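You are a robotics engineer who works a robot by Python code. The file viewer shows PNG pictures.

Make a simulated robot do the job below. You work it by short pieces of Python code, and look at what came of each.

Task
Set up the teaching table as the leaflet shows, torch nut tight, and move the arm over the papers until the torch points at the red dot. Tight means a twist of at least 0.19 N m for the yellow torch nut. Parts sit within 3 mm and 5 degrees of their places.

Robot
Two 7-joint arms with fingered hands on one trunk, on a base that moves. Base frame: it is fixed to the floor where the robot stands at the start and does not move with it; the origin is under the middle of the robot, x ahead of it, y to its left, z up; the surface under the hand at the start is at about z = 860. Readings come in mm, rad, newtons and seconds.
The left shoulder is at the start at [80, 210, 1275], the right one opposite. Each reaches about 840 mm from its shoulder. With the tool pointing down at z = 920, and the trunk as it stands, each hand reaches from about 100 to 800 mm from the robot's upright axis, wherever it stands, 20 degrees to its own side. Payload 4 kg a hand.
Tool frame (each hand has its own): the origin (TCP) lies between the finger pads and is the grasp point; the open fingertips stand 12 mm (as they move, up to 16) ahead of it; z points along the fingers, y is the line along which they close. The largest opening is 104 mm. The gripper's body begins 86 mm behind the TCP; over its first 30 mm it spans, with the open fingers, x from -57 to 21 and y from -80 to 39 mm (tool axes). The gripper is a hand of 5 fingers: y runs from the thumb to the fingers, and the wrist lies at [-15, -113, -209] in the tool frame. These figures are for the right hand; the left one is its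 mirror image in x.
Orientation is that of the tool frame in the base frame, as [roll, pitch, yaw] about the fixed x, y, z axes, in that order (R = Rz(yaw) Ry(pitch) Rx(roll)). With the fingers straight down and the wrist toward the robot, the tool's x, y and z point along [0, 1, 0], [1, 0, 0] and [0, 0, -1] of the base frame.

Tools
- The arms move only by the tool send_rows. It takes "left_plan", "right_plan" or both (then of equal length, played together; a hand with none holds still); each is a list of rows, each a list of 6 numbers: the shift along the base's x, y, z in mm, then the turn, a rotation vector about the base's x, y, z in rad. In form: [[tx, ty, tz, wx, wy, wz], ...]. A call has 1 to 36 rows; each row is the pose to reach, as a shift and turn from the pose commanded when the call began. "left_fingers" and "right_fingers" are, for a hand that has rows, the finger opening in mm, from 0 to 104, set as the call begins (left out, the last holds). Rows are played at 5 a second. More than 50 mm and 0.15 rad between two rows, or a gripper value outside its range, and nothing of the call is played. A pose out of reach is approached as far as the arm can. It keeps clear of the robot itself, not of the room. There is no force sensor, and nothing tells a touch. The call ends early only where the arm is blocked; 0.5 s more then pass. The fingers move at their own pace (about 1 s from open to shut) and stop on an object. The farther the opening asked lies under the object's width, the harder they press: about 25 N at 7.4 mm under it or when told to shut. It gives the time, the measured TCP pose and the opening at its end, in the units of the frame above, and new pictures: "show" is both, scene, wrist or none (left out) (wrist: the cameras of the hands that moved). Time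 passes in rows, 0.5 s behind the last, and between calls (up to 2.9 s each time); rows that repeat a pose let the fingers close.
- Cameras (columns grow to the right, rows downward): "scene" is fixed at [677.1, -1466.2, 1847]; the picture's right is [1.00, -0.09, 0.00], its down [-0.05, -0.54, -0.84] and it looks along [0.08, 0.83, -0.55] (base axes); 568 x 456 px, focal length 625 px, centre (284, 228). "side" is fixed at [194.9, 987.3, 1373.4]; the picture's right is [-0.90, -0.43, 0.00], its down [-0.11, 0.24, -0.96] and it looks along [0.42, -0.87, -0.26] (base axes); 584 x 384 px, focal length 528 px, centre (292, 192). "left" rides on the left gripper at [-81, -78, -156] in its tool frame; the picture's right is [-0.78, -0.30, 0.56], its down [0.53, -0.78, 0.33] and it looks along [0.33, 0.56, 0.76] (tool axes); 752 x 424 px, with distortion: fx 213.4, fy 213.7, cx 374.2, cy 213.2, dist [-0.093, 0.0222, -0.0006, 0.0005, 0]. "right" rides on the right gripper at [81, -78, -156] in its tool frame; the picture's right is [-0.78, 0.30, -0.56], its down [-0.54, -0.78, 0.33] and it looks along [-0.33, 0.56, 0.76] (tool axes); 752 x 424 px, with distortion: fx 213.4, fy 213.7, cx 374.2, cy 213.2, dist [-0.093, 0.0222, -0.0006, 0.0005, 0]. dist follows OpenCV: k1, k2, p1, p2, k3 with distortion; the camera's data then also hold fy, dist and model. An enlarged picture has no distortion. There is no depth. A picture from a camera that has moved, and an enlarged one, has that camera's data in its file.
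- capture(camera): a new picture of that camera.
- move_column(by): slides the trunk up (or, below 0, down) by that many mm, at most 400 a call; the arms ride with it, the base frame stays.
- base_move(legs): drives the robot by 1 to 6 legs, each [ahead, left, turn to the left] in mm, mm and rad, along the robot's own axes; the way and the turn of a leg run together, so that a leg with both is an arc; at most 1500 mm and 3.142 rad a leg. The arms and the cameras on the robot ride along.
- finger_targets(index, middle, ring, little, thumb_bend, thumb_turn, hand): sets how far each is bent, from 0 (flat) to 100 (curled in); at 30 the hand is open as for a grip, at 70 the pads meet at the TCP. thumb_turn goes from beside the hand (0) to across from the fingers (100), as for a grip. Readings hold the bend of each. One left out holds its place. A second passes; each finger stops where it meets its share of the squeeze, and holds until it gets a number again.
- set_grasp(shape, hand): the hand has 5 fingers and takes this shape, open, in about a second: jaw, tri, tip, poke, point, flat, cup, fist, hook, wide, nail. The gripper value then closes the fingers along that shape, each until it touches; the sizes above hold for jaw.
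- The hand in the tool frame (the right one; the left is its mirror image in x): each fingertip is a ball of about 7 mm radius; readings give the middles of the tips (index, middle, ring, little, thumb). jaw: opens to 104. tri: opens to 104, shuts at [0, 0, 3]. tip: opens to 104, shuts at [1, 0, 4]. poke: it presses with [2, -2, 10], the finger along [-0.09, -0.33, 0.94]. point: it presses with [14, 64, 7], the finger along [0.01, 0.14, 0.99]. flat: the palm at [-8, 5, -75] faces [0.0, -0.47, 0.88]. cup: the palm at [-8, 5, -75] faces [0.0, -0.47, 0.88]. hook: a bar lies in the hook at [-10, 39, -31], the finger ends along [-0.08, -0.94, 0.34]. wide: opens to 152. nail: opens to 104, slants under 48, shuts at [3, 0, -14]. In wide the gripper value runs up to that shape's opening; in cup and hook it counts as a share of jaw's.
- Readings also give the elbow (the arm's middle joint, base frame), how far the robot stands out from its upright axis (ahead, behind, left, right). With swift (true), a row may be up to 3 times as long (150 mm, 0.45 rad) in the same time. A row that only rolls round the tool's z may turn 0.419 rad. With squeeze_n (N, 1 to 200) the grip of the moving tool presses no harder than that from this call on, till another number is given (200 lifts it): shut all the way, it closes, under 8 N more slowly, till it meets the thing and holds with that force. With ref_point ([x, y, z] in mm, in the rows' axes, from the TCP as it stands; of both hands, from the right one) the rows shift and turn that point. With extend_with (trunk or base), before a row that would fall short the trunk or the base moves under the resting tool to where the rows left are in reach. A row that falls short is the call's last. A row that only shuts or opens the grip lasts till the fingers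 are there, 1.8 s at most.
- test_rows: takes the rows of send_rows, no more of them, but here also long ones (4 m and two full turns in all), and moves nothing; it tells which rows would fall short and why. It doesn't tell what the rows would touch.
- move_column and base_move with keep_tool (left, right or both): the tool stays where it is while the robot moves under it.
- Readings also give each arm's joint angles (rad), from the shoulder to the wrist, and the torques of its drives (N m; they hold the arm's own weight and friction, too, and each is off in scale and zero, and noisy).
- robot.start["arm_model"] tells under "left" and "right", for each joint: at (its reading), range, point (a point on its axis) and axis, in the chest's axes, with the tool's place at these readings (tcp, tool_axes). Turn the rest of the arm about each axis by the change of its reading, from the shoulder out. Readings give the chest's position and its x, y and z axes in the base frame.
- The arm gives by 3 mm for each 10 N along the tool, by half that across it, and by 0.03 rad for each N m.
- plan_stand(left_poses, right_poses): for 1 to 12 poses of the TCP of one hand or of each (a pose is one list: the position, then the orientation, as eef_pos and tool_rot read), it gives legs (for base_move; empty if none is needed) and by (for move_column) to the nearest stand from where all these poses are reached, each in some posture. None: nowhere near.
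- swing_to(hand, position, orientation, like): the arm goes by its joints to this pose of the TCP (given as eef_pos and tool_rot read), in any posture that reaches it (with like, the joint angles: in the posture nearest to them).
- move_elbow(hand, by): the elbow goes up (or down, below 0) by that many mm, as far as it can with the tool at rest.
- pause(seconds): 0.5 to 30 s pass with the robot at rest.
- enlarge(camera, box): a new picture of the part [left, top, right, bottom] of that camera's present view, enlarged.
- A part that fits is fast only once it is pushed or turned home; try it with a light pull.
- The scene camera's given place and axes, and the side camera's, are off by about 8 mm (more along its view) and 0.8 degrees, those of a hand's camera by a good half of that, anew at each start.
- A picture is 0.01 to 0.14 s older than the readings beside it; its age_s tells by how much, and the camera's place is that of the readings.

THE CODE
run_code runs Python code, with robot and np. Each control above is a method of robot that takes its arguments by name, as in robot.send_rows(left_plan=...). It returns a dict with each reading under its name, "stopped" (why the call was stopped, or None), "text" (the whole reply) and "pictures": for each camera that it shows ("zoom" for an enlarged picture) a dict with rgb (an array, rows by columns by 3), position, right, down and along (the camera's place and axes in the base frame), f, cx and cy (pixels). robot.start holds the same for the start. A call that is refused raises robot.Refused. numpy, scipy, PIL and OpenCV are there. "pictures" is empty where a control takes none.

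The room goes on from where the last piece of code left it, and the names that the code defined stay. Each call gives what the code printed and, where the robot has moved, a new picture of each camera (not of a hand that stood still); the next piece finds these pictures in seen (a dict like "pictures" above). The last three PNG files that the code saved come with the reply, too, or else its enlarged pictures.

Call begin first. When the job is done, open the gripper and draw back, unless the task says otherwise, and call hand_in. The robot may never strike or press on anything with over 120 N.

Request:
begin()

```text
The code runs in /workdir/runs/start0.
time: 0.0
left_eef_pos: [396.5, 159.9, 1266.6]
left_tool_rot: [-3.139, -0.001, 1.571]
left_grip_width: 103.7
left_shape: jaw
left_bend: [30.0, 30.0, 30.0, 30.0, 30.0, 97.0]
left_fingertips: [[-5.0, 57.9, 3.4], [10.8, 58.3, 4.2], [28.3, 60.3, 0.2], [42.9, 56.3, -19.2], [-0.3, -59.0, 1.9]]
left_joint angles: [0.773, 1.756, -0.75, 2.012, 1.456, -2.014, 1.14]
left_joint torques: [0.55, 8.72, 3.13, -2.94, -0.72, 0.29, -0.02]
left_elbow: [281.5, 428.5, 1315.8]
right_eef_pos: [559.2, -248.7, 1266.1]
right_tool_rot: [-3.14, 0.0, 1.571]
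right_grip_width: 103.8
right_shape: jaw
right_bend: [30.0, 30.0, 30.0, 30.0, 30.0, 97.0]
right_fingertips: [[6.9, 58.1, 3.0], [-10.7, 58.4, 4.1], [-27.6, 59.7, -0.1], [-43.4, 56.4, -18.8], [-0.3, -59.4, 2.0]]
right_joint angles: [0.515, 1.428, -0.485, 1.475, 0.723, -2.016, 0.335]
right_joint torques: [0.0, 13.69, 2.66, 1.73, -0.2, 0.9, -0.13]
right_elbow: [332.8, -360.4, 1216.5]
trunk travel left (down, up): [-650.0, 190.0]
robot x, y, heading: [2.8, -1.3, -0.001]
stands out: [635.0, 270.0, 501.0, 434.0]
chest position: [5.1, 0.4, 1275.5]
chest axes: [[1.0, 0.0, -0.0028], [0.0, 1.0, 0.0], [0.0028, 0.0, 1.0]]
at 0 s; pictures: scene, right, left, side
```

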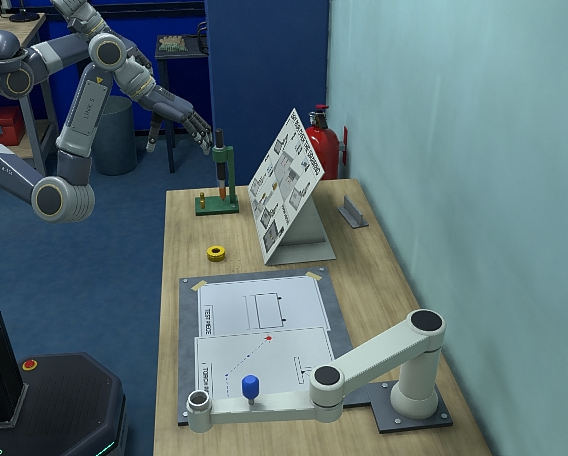

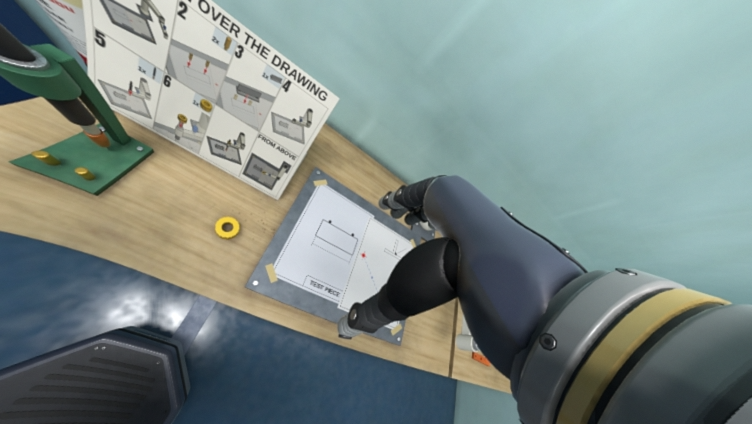

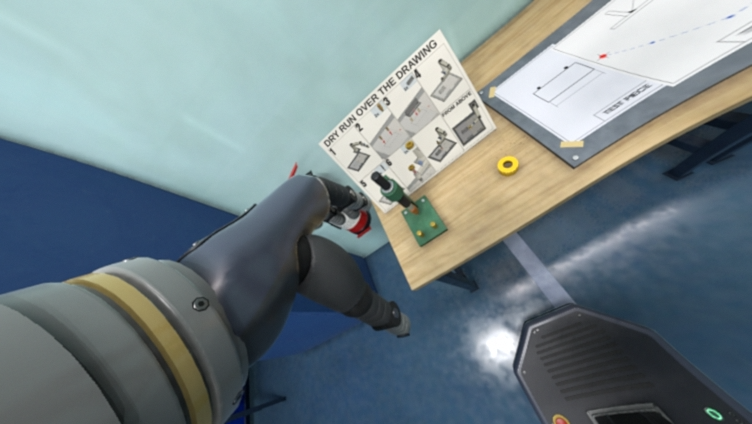

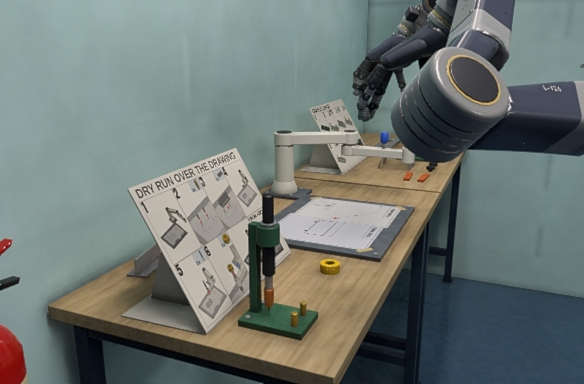

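```python
from PIL import Image
import cv2, json
def save(p,name):
    Image.fromarray(p['rgb']).save(name)
print(robot.start.keys())
print(json.dumps(robot.start['arm_model'],default=lambda o:np.array(o).tolist()))
r=robot.enlarge(camera='right',box=[70,0,350,210]); save(r['pictures']['zoom'],'a.png')
print({k:v for k,v in r['pictures']['zoom'].items() if k!='rgb'}, r['pictures']['zoom']['rgb'].shape)
r=robot.enlarge(camera='left',box=[310,20,510,220]); save(r['pictures']['zoom'],'b.png')
r=robot.enlarge(camera='side',box=[110,140,330,345]); save(r['pictures']['zoom'],'c.png')
```

```text
dict_keys(['stopped', 'text', 'time', 'left_eef_pos', 'left_tool_rot', 'left_grip_width', 'left_shape', 'left_bend', 'left_fingertips', 'left_joint angles', 'left_joint torques', 'left_elbow', 'right_eef_pos', 'right_tool_rot', 'right_grip_width', 'right_shape', 'right_bend', 'right_fingertips', 'right_joint angles', 'right_joint torques', 'right_elbow', 'trunk travel left (down, up)', 'robot x, y, heading', 'stands out', 'chest position', 'chest axes', 'pictures', 'arm_model'])
{"left": {"at": [0.77353, 1.75632, -0.75119, 2.01306, 1.45613, -2.01428, 1.139], "range": [[-1.8675, 1.8675], [-1.15192, 2.16421], [-2.56563, 2.56563], [0.03491, 2.56563], [-2.86234, 2.86234], [-2.00713, 2.00713], [-3.00197, 3.00197]], "point": [[76.2, 210.0, 70.3], [76.4, 210.0, 0.3], [139.7, 271.8, 17.1], [279.6, 427.7, 41.9], [267.6, 341.5, 87.1], [276.1, 174.2, 203.4], [318.4, 174.2, 147.7]], "axis": [[-0.0028, 0.0, 1.0], [0.6987, -0.7154, 0.002], [-0.7026, -0.6867, -0.1865], [0.6026, -0.4349, -0.6691], [-0.0412, 0.8204, -0.5703], [-0.7228, -0.4186, -0.5499], [-0.6054, -0.0002, 0.7959]], "slides": [false, false, false, false, false, false, false], "tcp": [390.5, 159.2, -5.3], "tool_axes": [[-0.0002, 1.0, 0.0001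], [1.0, 0.0002, 0.0045], [0.0045, 0.0001, -1.0]]}, "right": {"at": [0.51417, 1.42803, -0.48538, 1.47498, 0.72239, -2.01603, 0.3351], "range": [[-1.8675, 1.8675], [-1.15192, 2.16421], [-2.56563, 2.56563], [0.03491, 2.56563], [-2.86234, 2.86234], [-2.00713, 2.00713], [-3.00197, 3.00197]], "point": [[76.2, -210.0, 70.3], [76.4, -210.0, 0.3], [154.0, -253.8, -12.3], [328.3, -362.9, -59.2], [351.9, -324.1, 27.7], [437.1, -263.7, 203.0], [479.5, -263.6, 147.3]], "axis": [[0.0028, 0.0, -1.0], [-0.4919, -0.8707, -0.0014], [0.8622, -0.4869, -0.1399], [-0.3785, -0.8027, 0.4608], [0.4176, 0.2962, 0.859], [0.2622, -0.9444, 0.1982], [0.6053, 0.001, -0.796]], "slides": [false, false, false, false, false, false, false], "tcp": [551.5, -248.5, -5.7], "tool_axes": [[-0.0004, 1.0, 0.0009], [1.0, 0.0004, 0.0044], [0.0044, 0.0009, -1.0]]}}
{'position': array([ 480. , -167.3, 1422. ]), 'right': array([ 0.2968, -0.7761,  0.5564]), 'down': array([-0.7769, -0.535 , -0.3319]), 'along': array([ 0.5552, -0.3337, -0.7618]), 'f': 386.6, 'cx': 702.8, 'cy': 426.2, 'age_s': 0.033} (421, 752, 3)
at 0 s; pictures: a.png, b.png, c.png
```

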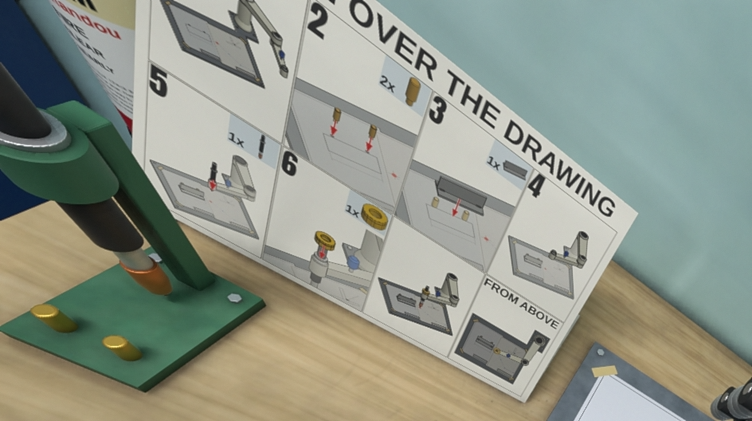

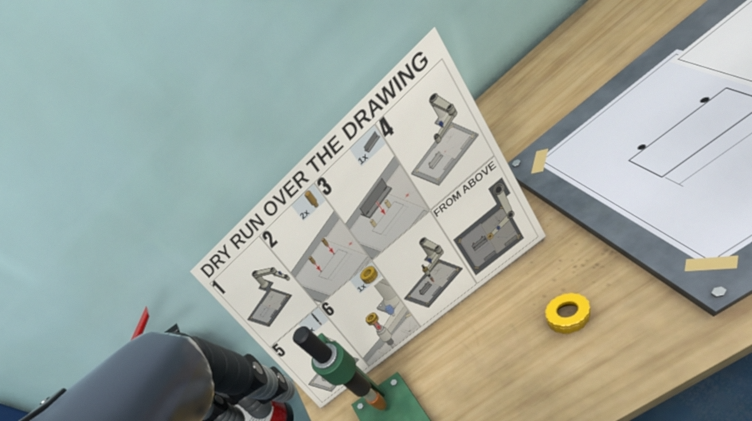

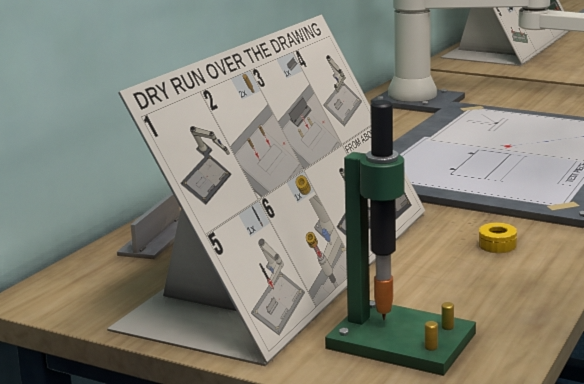

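```python
r=robot.enlarge(camera='right',box=[160,20,270,130]); save(r['pictures']['zoom'],'a.png')
r=robot.enlarge(camera='right',box=[200,70,335,200]); save(r['pictures']['zoom'],'b.png')
r=robot.enlarge(camera='right',box=[85,40,215,170]); save(r['pictures']['zoom'],'c.png')
```

```text
at 0 s; pictures: a.png, b.png, c.png
```

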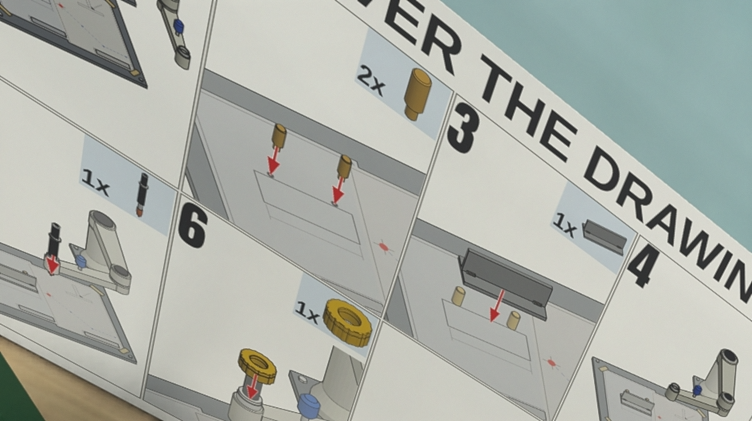

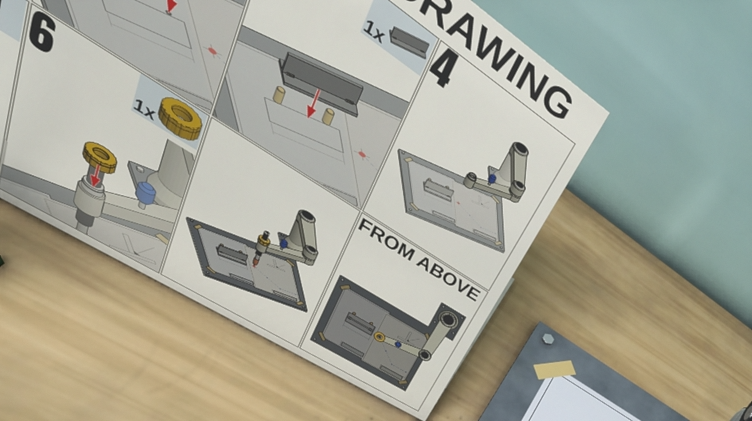

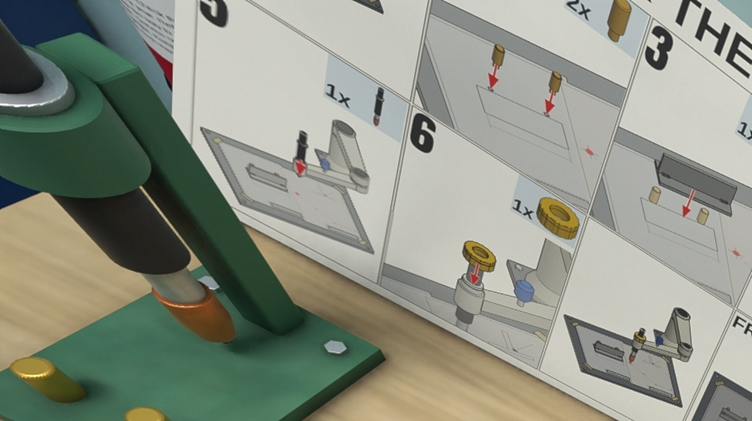

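```python
r=robot.enlarge(camera='scene',box=[170,260,470,456]); save(r['pictures']['zoom'],'a.png')
r=robot.enlarge(camera='scene',box=[180,100,380,280]); save(r['pictures']['zoom'],'b.png')
r=robot.enlarge(camera='side',box=[260,110,450,270]); save(r['pictures']['zoom'],'c.png')
```

```text
at 0 s; pictures: a.png, b.png, c.png
```

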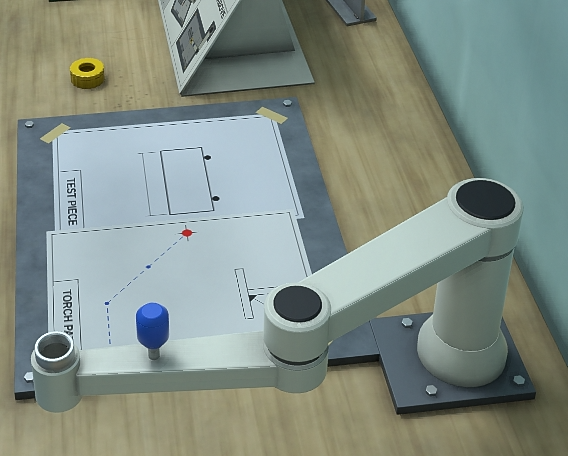

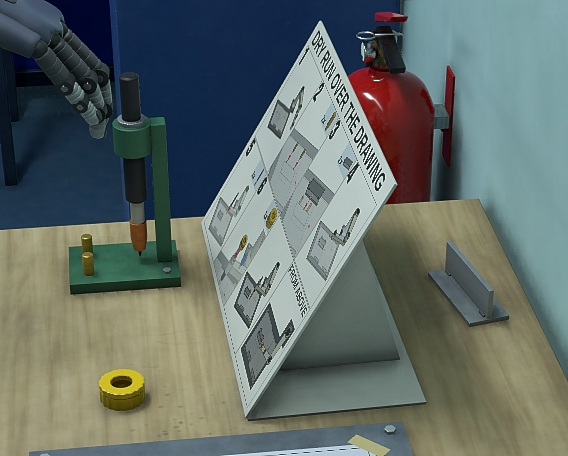

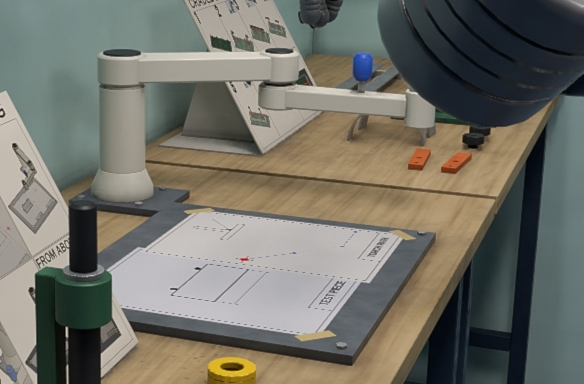

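```python
from scipy.spatial.transform import Rotation as Rot
np.set_printoptions(precision=3,suppress=True,linewidth=150)
def ray(p,u,v):
    if 'dist' in p and p['dist'] is not None:
        K=np.array([[p['f'],0,p['cx']],[0,p.get('fy',p['f']),p['cy']],[0,0,1]])
        xy=cv2.undistortPointsIter(np.array([[[u,v]]],float),K,np.array(p['dist'],float),None,None,(cv2.TERM_CRITERIA_COUNT|cv2.TERM_CRITERIA_EPS,100,1e-9))[0,0]
    else:
        xy=np.array([(u-p['cx'])/p['f'],(v-p['cy'])/p['f']])
    d=np.array(p['right'])*xy[0]+np.array(p['down'])*xy[1]+np.array(p['along'])
    return np.array(p['position'],float),d/np.linalg.norm(d)
def onz(p,u,v,z):
    o,d=ray(p,u,v); return o+d*(z-o[2])/d[2]
def proj(p,X):
    X=np.atleast_2d(np.array(X,float))-np.array(p['position'])
    c=np.stack([X@np.array(p['right']),X@np.array(p['down']),X@np.array(p['along'])],1)
    if 'dist' in p and p['dist'] is not None:
        K=np.array([[p['f'],0,p['cx']],[0,p.get('fy',p['f']),p['cy']],[0,0,1]])
        uv=cv2.projectPoints(c,np.zeros(3),np.zeros(3),K,np.array(p['dist'],float))[0][:,0]
    else:
        uv=c[:,:2]/c[:,2:]*p['f']+[p['cx'],p['cy']]
    return uv.squeeze()
def tri(*obs):
    A=np.zeros((3,3));b=np.zeros(3);rs=[]
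    for p,u,v in obs:
        o,d=ray(p,u,v);M=np.eye(3)-np.outer(d,d);A+=M;b+=M@o;rs.append((o,M))
    X=np.linalg.solve(A,b)
    return X,[round(float(np.linalg.norm(M@(X-o))),1) for o,M in rs]
S=robot.start['pictures']
for k in S: print(k,{a:b for a,b in S[k].items() if a!='rgb'})
sc,sd,R0,L0=S['scene'],S['side'],S['right'],S['left']
print('nut',tri((sc,216,251),(sd,330,263),(R0,227,226),(L0,508,164)))
print('red',tri((sc,268.5,338.5),(sd,339.5,217.5),(R0,363,255),(L0,603,56)))
print('torch top',tri((sc,219,130),(sd,268,196),(L0,376,175)))
print('pin1',tri((sc,202,193),(sd,294.5,313),(R0,41,154)))
print('pin2',tri((sc,202,200),(sd,303,304),(R0,82,171)))
print('arm base top',tri((sc,426,320),(sd,284,132)))
print('elbow top',tri((sc,327,375),(sd,350,131)))
print('knob top',tri((sc,250.5,377),(sd,385,132)))
for n,uv in dict(tp1=(345,197),tp2=(354,228),tp3=(367,226),tp0=(339,208),leafBL=(265,264),leafBR=(335,260),tableFL=(166,190),tableFR=(358,180),tableNL=(154,455),pl1=(180,278),pl2=(327,268),pl3=(178,427)).items(): print(n,onz(sc,*uv,860))
print('leaflet top corners',tri((sc,324,174),(sd,235,148),(R0,339,97),(L0,441,29)),tri((sc,295,108),(sd,128,187),(L0,319,144)))
```

```text
scene {'position': array([  677.1, -1466.2,  1847. ]), 'right': array([ 0.996, -0.093,  0.   ]), 'down': array([-0.051, -0.543, -0.838]), 'along': array([ 0.078,  0.834, -0.546]), 'f': 624.8, 'cx': 284.0, 'cy': 228.0, 'age_s': 0.024}
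right {'position': array([ 480. , -167.3, 1422. ]), 'right': array([ 0.297, -0.776,  0.556]), 'down': array([-0.777, -0.535, -0.332]), 'along': array([ 0.555, -0.334, -0.762]), 'f': 213.4, 'cx': 374.2, 'cy': 213.2, 'fy': 213.7, 'dist': array([-0.093,  0.022, -0.001,  0.001,  0.   ]), 'model': 'radial', 'age_s': 0.033}
left {'position': array([ 320.8,   78.3, 1424. ]), 'right': array([-0.297, -0.775, -0.557]), 'down': array([-0.777,  0.536, -0.331]), 'along': array([ 0.555,  0.335, -0.761]), 'f': 213.4, 'cx': 374.2, 'cy': 213.2, 'fy': 213.7, 'dist': array([-0.093,  0.022, -0.001,  0.001,  0.   ]), 'model': 'radial', 'age_s': 0.049}
side {'position': array([ 194.9,  987.3, 1373.4]), 'right': array([-0.902, -0.432,  0.   ]), 'down': array([-0.114,  0.238, -0.965]), 'along': array([ 0.417, -0.87 , -0.264]), 'f': 527.5, 'cx': 292.0, 'cy': 192.0, 'age_s': 0.047}
nut (array([613.598, -81.163, 881.135]), [9.8, 7.6, 1.8, 8.2])
red (array([ 727.689, -423.618,  872.665]), [12.0, 15.8, 1.2, 11.5])
torch top (array([ 636.419,  180.026, 1111.203]), [9.8, 6.2, 7.1])
pin1 (array([574.425, 198.348, 902.81 ]), [8.6, 5.6, 5.0])
pin2 (array([575.792, 156.072, 901.375]), [7.7, 4.9, 3.9])
arm base top (array([1009.297, -641.573, 1092.211]), [2.7, 2.7])
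elbow top (array([ 810.233, -757.602, 1092.738]), [3.7, 3.7])
knob top (array([ 685.216, -754.908, 1097.684]), [4.8, 4.8])
tp1 [1025.261  202.4    860.   ]
tp2 [1020.104   24.082  860.   ]
tp3 [1059.747   31.08   860.   ]
tp0 [995.47  138.463 860.   ]
leafBL [ 751.694 -127.018  860.   ]
leafBR [ 939.956 -126.489  860.   ]
tableFL [463.965 299.477 860.   ]
tableFR [1087.072  307.781  860.   ]
tableNL [ 505.808 -704.144  860.   ]
pl1 [ 529.404 -167.241  860.   ]
pl2 [ 913.184 -159.963  860.   ]
pl3 [ 547.113 -643.701  860.   ]
leaflet top corners (array([ 893.803, -126.944, 1122.858]), [7.0, 8.6, 4.2, 11.2]) (array([ 864.195,  290.719, 1124.911]), [10.5, 9.0, 11.3])
at 0 s; pictures: none, as the robot has not moved
```

```python
r=robot.enlarge(camera='side',box=[130,185,205,260]); save(r['pictures']['zoom'],'a.png')
r=robot.enlarge(camera='right',box=[230,135,305,195]); save(r['pictures']['zoom'],'b.png')
r=robot.enlarge(camera='left',box=[405,50,500,165]); save(r['pictures']['zoom'],'c.png')
```

```text
at 0 s; pictures: a.png, b.png, c.png
```

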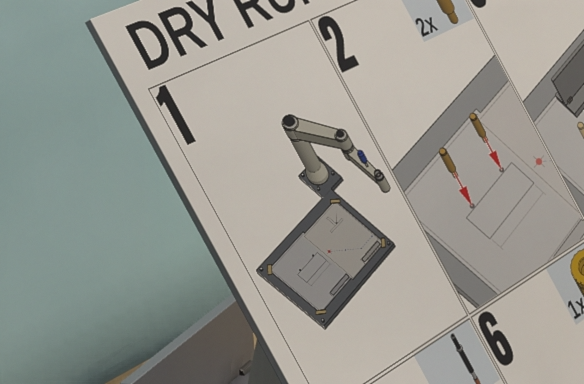

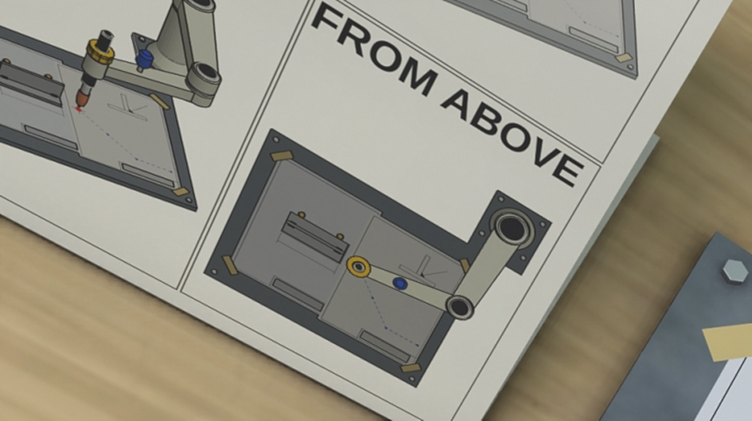

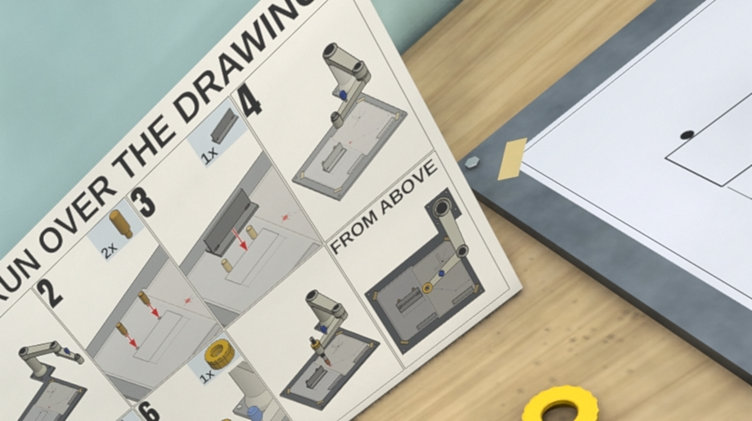

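```python
last=dict(robot.start)
cmd={}
def Rm(rpy): return Rot.from_euler('xyz',rpy).as_matrix()
def rpy(R): return Rot.from_matrix(R).as_euler('xyz')
def rv(v): return Rot.from_rotvec(v).as_matrix()
def Rz(d): return rv([0,0,np.radians(d)])
def Ry(d): return rv([0,np.radians(d),0])
def Rx(d): return rv([np.radians(d),0,0])
RD=np.array([[0,1,0],[1,0,0],[0,0,-1.]]).T
def pose(h,r=None):
    r=r or last
    return np.array(r[h+'_eef_pos'],float),Rm(r[h+'_tool_rot'])
def upd(r,sync=()):
    global last
    if 'left_eef_pos' in r or 'right_eef_pos' in r: last.update({k:v for k,v in r.items() if k!='pictures'})
    for h in sync: cmd[h]=pose(h)
    if r.get('stopped'): print('STOPPED:',r['stopped'])
    return r
for h in ('left','right'): cmd[h]=pose(h)
def mkrows(h,wps,step=30,astep=0.1,start=None):
    p0,R0_=start or cmd[h]; p,R=p0,R0_; rows=[]
    for (q,Q) in wps:
        q=p if q is None else np.array(q,float); Q=R if Q is None else Q
        w=Rot.from_matrix(Q@R.T).as_rotvec()
        n=max(1,int(np.ceil(max(np.linalg.norm(q-p)/step,np.linalg.norm(w)/astep)-1e-6)))
        for i in range(1,n+1):
            rows.append((p+(q-p)*i/n, rv(w*i/n)@R))
        p,R=q,Q
    return rows
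def rel(rows,st):
    return [list(map(float,np.r_[p-st[0],Rot.from_matrix(R@st[1].T).as_rotvec()])) for p,R in rows]
def path(h,wps,step=30,astep=0.1,fingers=None,hold=0,quiet=False,**kw):
    rows=mkrows(h,wps,step,astep); rows+= [rows[-1]]*hold
    while rows:
        ch,rows=rows[:36],rows[36:]
        a={h+'_plan':rel(ch,cmd[h])}
        if fingers is not None: a[h+'_fingers']=float(fingers)
        r=robot.send_rows(**a,**kw); upd(r)
        cmd[h]=ch[-1]
        if r['stopped']:
            print(r['text']); cmd[h]=pose(h); break
    if not quiet: st(h)
    return r
def move(h,p=None,R=None,**kw): return path(h,[(p,R)],**kw)
def by(h,d,**kw): return move(h,cmd[h][0]+np.array(d,float),**kw)
def st(h):
    p,R=pose(h); e=p-cmd[h][0]; w=Rot.from_matrix(R@cmd[h][1].T).as_rotvec()
    print(h,'t',last['time'],'pos',p,'err',np.round(e,1),'rerr',np.round(w,3),'grip',last[h+'_grip_width'],'q',np.round(last[h+'_joint angles'],2),'elb',last[h+'_elbow'])
def test(h,wps,step=45,astep=0.14):
    rows=mkrows(h,wps,step,astep)
    if len(rows)>36: rows=mkrows(h,wps,1e4,10)
    r=robot.test_rows(**{h+'_plan':rel(rows,cmd[h])}); print(r['text']); return r
print(onz(sc,128,425,0),onz(sc,122,410,250),onz(sc,122,410,200))
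print(tri((sc,30,365),(L0,561,421)))
print(onz(L0,515,370,250),onz(L0,525,318,250),onz(L0,570,305,250),onz(R0,185,360,250),onz(R0,178,338,250),onz(R0,130,326,250))
r=test('right',[([600,-250,1150],RD)])
print(r.keys())
```

```text
[251.724  99.037   0.   ] [283.071 -50.167 250.   ] [270.734  -5.833 200.   ]
(array([-76.809, 194.363, 240.514]), [9.2, 9.2])
[ 93.586 249.154 250.   ] [255.675 105.337 250.   ] [238.009 -71.089 250.   ] [ 236.447 -152.589  250.   ] [294.157 -85.773 250.   ] [284.04   71.268 250.   ]
every row is in reach
right fingertips at the last pose, as now bent (base frame): [[656.0, -244.0, 1148.0], [657.0, -261.0, 1147.0], [657.0, -278.0, 1151.0], [655.0, -293.0, 1170.0], [539.0, -250.0, 1148.0]]
dict_keys(['stopped', 'text', 'every row is in reach', 'right fingertips at the last pose, as now bent (base frame)', 'pictures'])
at 0 s; pictures: scene, side
```

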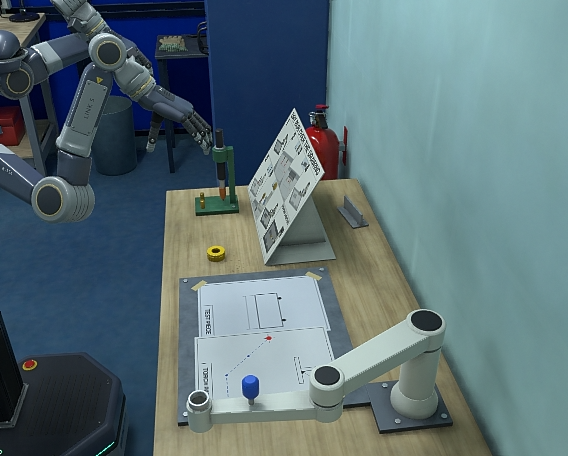

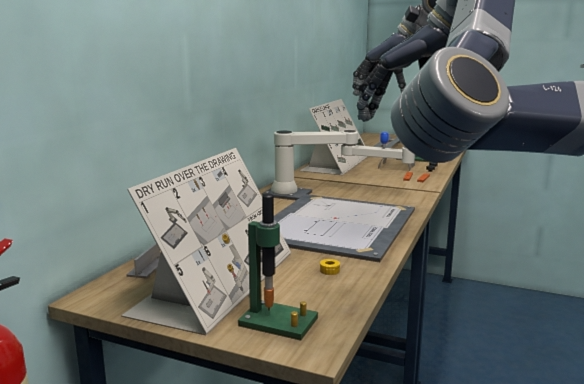

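```python
Rl=Rz(10)@Ry(-28)@RD
test('right',[([660,-60,1140],Rl)])
r=move('right',[660,-60,1140],Rl)
```

```text
every row is in reach
right fingertips at the last pose, as now bent (base frame): [[709.0, -45.0, 1165.0], [713.0, -61.0, 1165.0], [714.0, -78.0, 1168.0], [706.0, -95.0, 1184.0], [608.0, -69.0, 1111.0]]
right t 2.3 pos [ 659.7  -57.3 1139.4] err [-0.3  2.7 -0.6] rerr [-0.001  0.003  0.001] grip 103.8 q [ 0.32  1.   -0.9   1.57  0.24 -1.17  0.61] elb [309.7, -302.9, 1104.1]
at 2 s; pictures: scene, right, side
```

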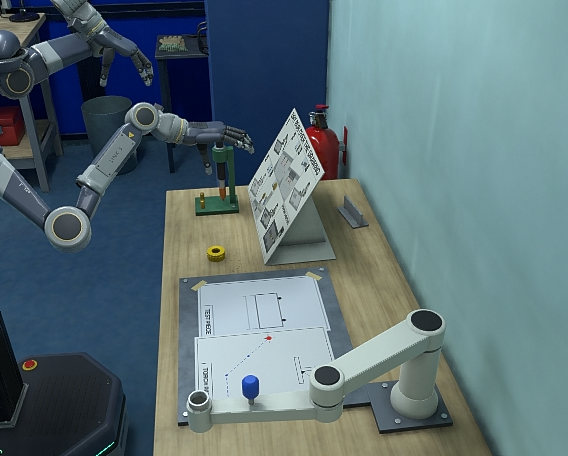

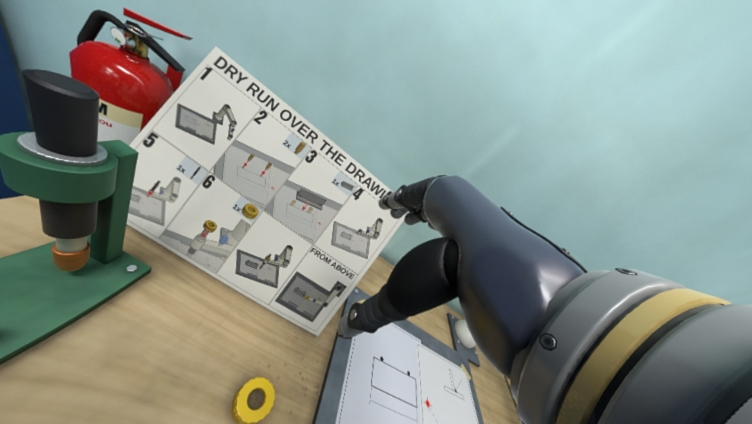

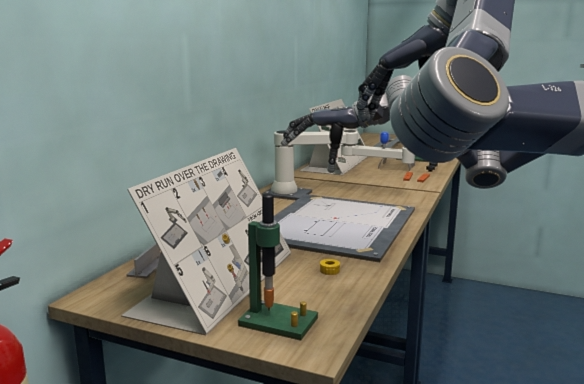

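```python
def cap(c): return robot.capture(camera=c)['pictures'][c]
def zoom(c,box): return robot.enlarge(camera=c,box=[int(round(b)) for b in box])['pictures']['zoom']
def zoom_pts(c,X,p=None,m=4):
    p=p or cap(c); uv=np.atleast_2d(proj(p,X)); H,W=p['rgb'].shape[:2]
    lo=np.maximum(uv.min(0)-m,0); hi=np.minimum(uv.max(0)+m,[W,H])
    return zoom(c,[*lo,*hi])
def rect(p,O,U,V,w,h,s):
    a,b=np.meshgrid((np.arange(int(w*s))+.5)/s,(np.arange(int(h*s))+.5)/s)
    X=np.array(O)+a.reshape(-1,1)*np.array(U)+b.reshape(-1,1)*np.array(V)
    uv=proj(p,X).reshape(a.shape+(2,)).astype(np.float32)
    return cv2.remap(p['rgb'],uv[...,0],uv[...,1],cv2.INTER_CUBIC)
def zrect(c,O,U,V,w,h,s,p=None):
    O,U,V=map(np.array,(O,U,V))
    z=zoom_pts(c,[O,O+U*w,O+V*h,O+U*w+V*h],p,m=1)
    return rect(z,O,U,V,w,h,s),z
def sv(a,n): Image.fromarray(a).save(n)
R1=seen['right']
TL=tri((R1,215,46),(L0,319,144),(sd,128,187));TR=tri((R0,339,97),(L0,441,29),(sd,235,148));BR=tri((R1,318,336),(R0,279,198),(L0,496,128))
print(TL,TR,BR)
TL,TR,BR=TL[0],TR[0],BR[0]
U=(TR-TL);LW=np.linalg.norm(U);U/=LW;V=BR-TR;LH=np.linalg.norm(V);V/=LH;print(LW,LH,U,V)
def panel(i,j,s=7):
    return zrect('right',TL+U*(5+j*(LW-20)/4)+V*(30+i*(LH-45)/2),U,V,LW/4+8,LH/2-10,s,R1)[0]
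sv(np.hstack([panel(0,1,5),panel(0,2,5)]),'a.png')
sv(np.hstack([panel(1,2,6),panel(1,3,6)]),'b.png')
sv(np.hstack([panel(0,0,4),panel(0,3,4),panel(1,0,4),panel(1,1,4)]),'c.png')
```

```text
(array([ 850.889,  292.367, 1129.887]), [3.1, 6.7, 3.8]) (array([ 884.809, -123.65 , 1126.48 ]), [5.5, 10.0, 4.8]) (array([ 751.691, -136.202,  844.394]), [4.3, 6.0, 4.6])
417.41113625669726 312.1703003743648 [ 0.081 -0.997 -0.008] [-0.426 -0.04  -0.904]
at 2 s; pictures: a.png, b.png, c.png
```

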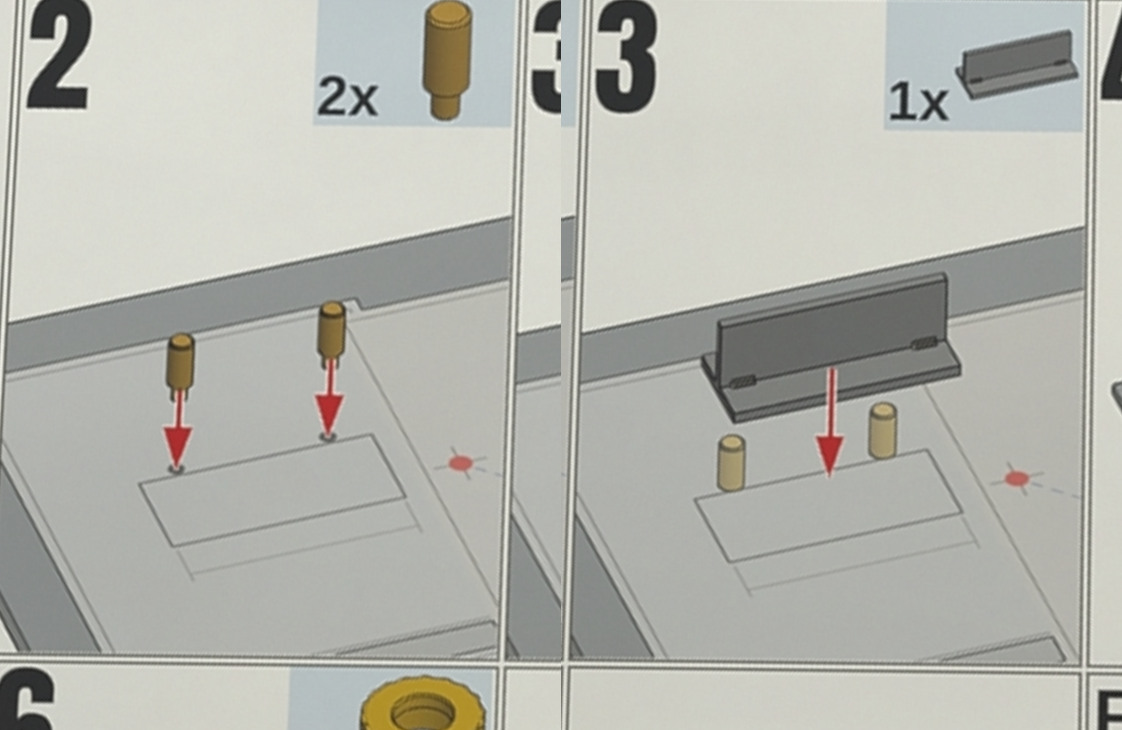

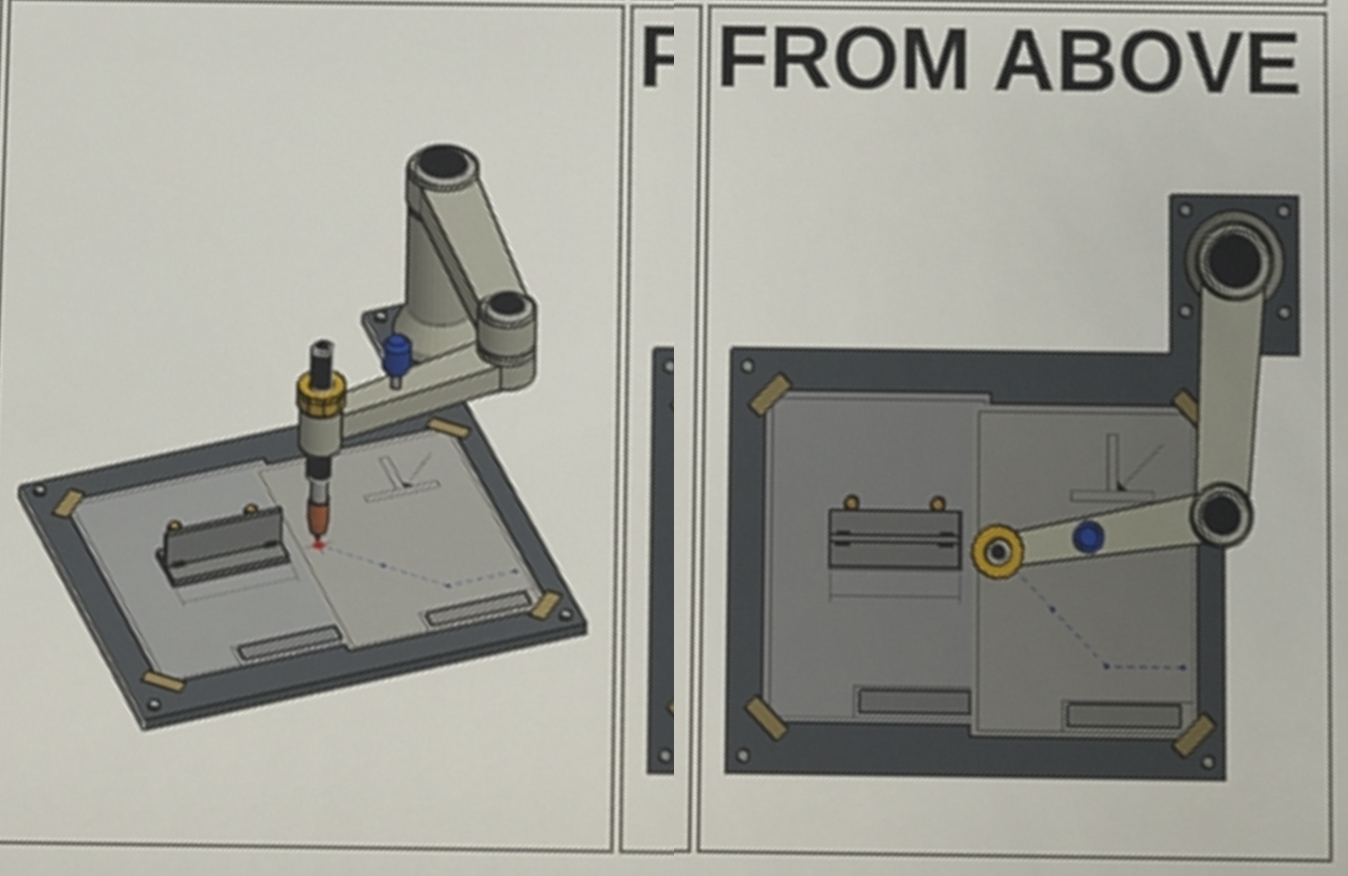

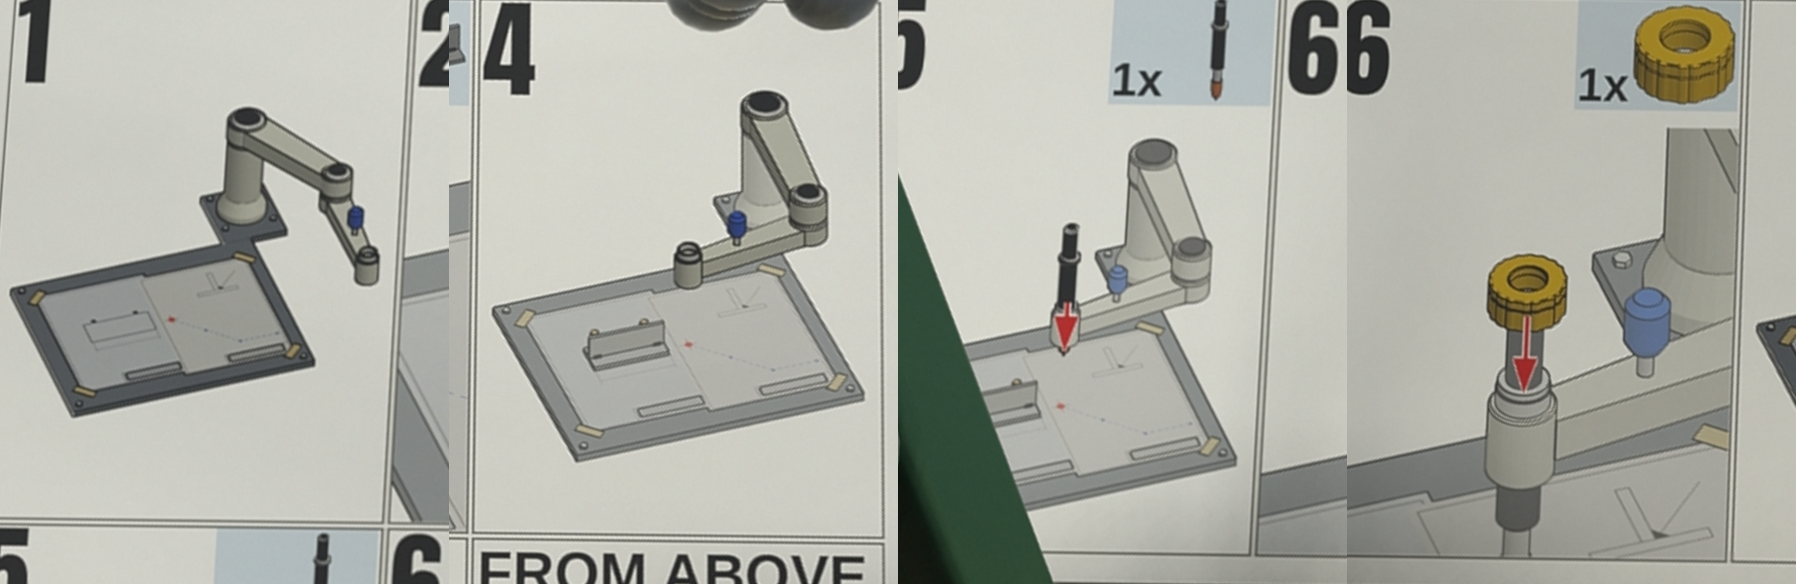

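```python
r=move('right',[480,-260,1200],RD)
r=upd(robot.base_move(legs=[[130,0,0]]),('left','right'))
print(r['text'])
```

```text
right t 5.5 pos [ 478.  -260.5 1197.3] err [-2.  -0.5 -2.7] rerr [ 0.007 -0.002  0.   ] grip 103.8 q [ 0.9   1.32 -0.77  1.89  1.04 -1.9   0.58] elb [243.9, -441.3, 1187.8]
time: 7.5
left_eef_pos: [526.9, 158.1, 1267.8]
left_tool_rot: [-3.137, -0.001, 1.569]
left_grip_width: 103.7
left_shape: jaw
left_bend: [30.0, 30.0, 30.0, 30.0, 30.0, 97.0]
left_fingertips: [[-5.0, 57.9, 3.4], [10.8, 58.3, 4.2], [28.3, 60.3, 0.2], [42.9, 56.3, -19.2], [-0.3, -59.0, 1.9]]
left_joint angles: [0.773, 1.756, -0.752, 2.012, 1.457, -2.014, 1.14]
left_joint torques: [0.93, 9.18, 3.35, -2.71, -0.62, 0.2, 0.03]
left_elbow: [414.3, 425.7, 1314.6]
right_eef_pos: [607.7, -260.4, 1198.0]
right_tool_rot: [-3.141, -0.007, 1.569]
right_grip_width: 103.8
right_shape: jaw
right_bend: [30.0, 30.0, 30.0, 30.0, 30.0, 97.0]
right_fingertips: [[6.9, 58.1, 3.0], [-10.7, 58.4, 4.1], [-27.6, 59.7, -0.1], [-43.4, 56.4, -18.8], [-0.3, -59.4, 2.0]]
right_joint angles: [0.902, 1.319, -0.771, 1.892, 1.038, -1.899, 0.583]
right_joint torques: [0.05, 11.16, 3.93, 0.63, -0.34, 0.72, -0.06]
right_elbow: [375.3, -444.4, 1185.7]
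trunk travel left (down, up): [-650.0, 190.0]
robot x, y, heading: [127.7, 1.2, -0.005]
stands out: [556.0, 270.0, 500.0, 521.0]
chest position: [132.6, -0.6, 1275.9]
chest axes: [[1.0, -0.0024, -0.0031], [0.0024, 1.0, 0.0002], [0.0031, -0.0002, 1.0]]
at 7 s; pictures: scene, right, left, side
```

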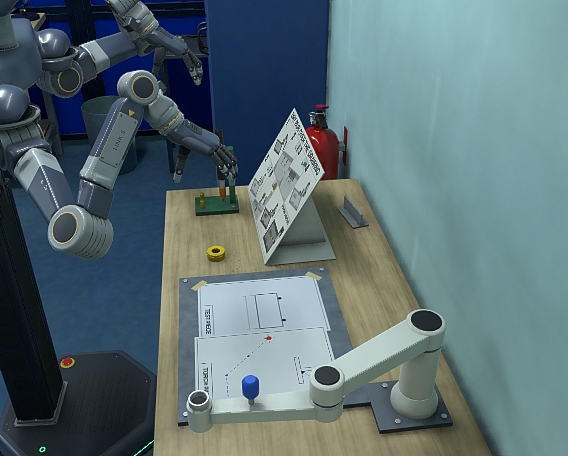

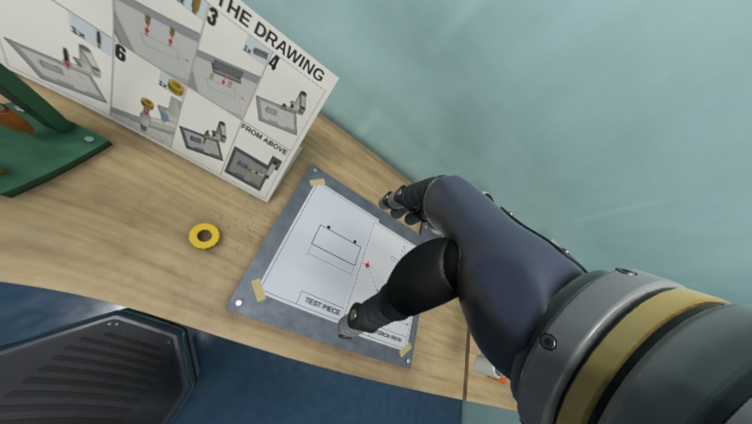

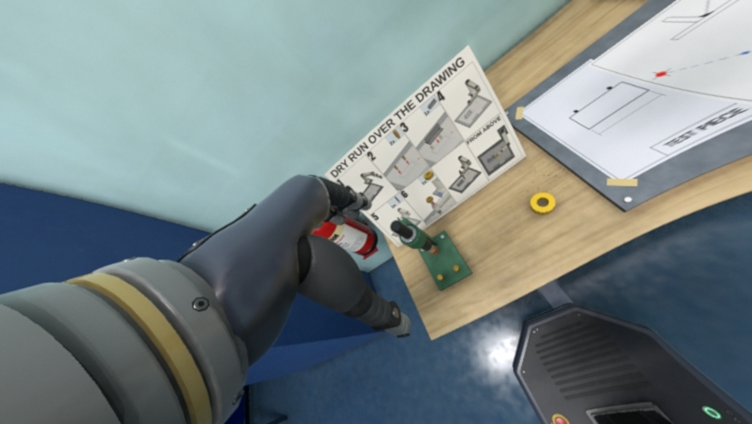

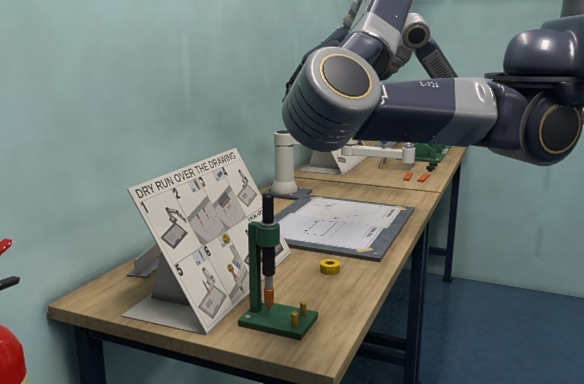

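```python
r=move('right',[680,-400,1020],RD)
p=cap('right')
def top(c,cx,cy,z,w,h,s,p=None):
    # picture up = +x, picture right = -y
    return zrect(c,[cx+h/2,cy+w/2,z],[0,-1,0],[-1,0,0],w,h,s,p)
def top2w(cx,cy,z,w,h,s,u,v): return np.array([cx+h/2-(v+.5)/s,cy+w/2-(u+.5)/s,z])
im,z=top('right',720,-400,868,500,400,2,p); sv(im,'a.png')
P,R=pose('right'); print(R.T@(p['position']-P), R.T@p['along'],R.T@p['right'])
```

```text
right t 10.2 pos [ 679.8 -400.9 1019. ] err [-0.2 -0.9 -1. ] rerr [-0.003 -0.006  0.   ] grip 103.8 q [ 1.13  0.97 -1.    1.5   0.84 -1.34  0.02] elb [294.3, -437.2, 1097.0]
[  80.948  -77.31  -156.478] [-0.334  0.555  0.762] [-0.776  0.297 -0.557]
at 10 s; pictures: scene, right, side, a.png
```

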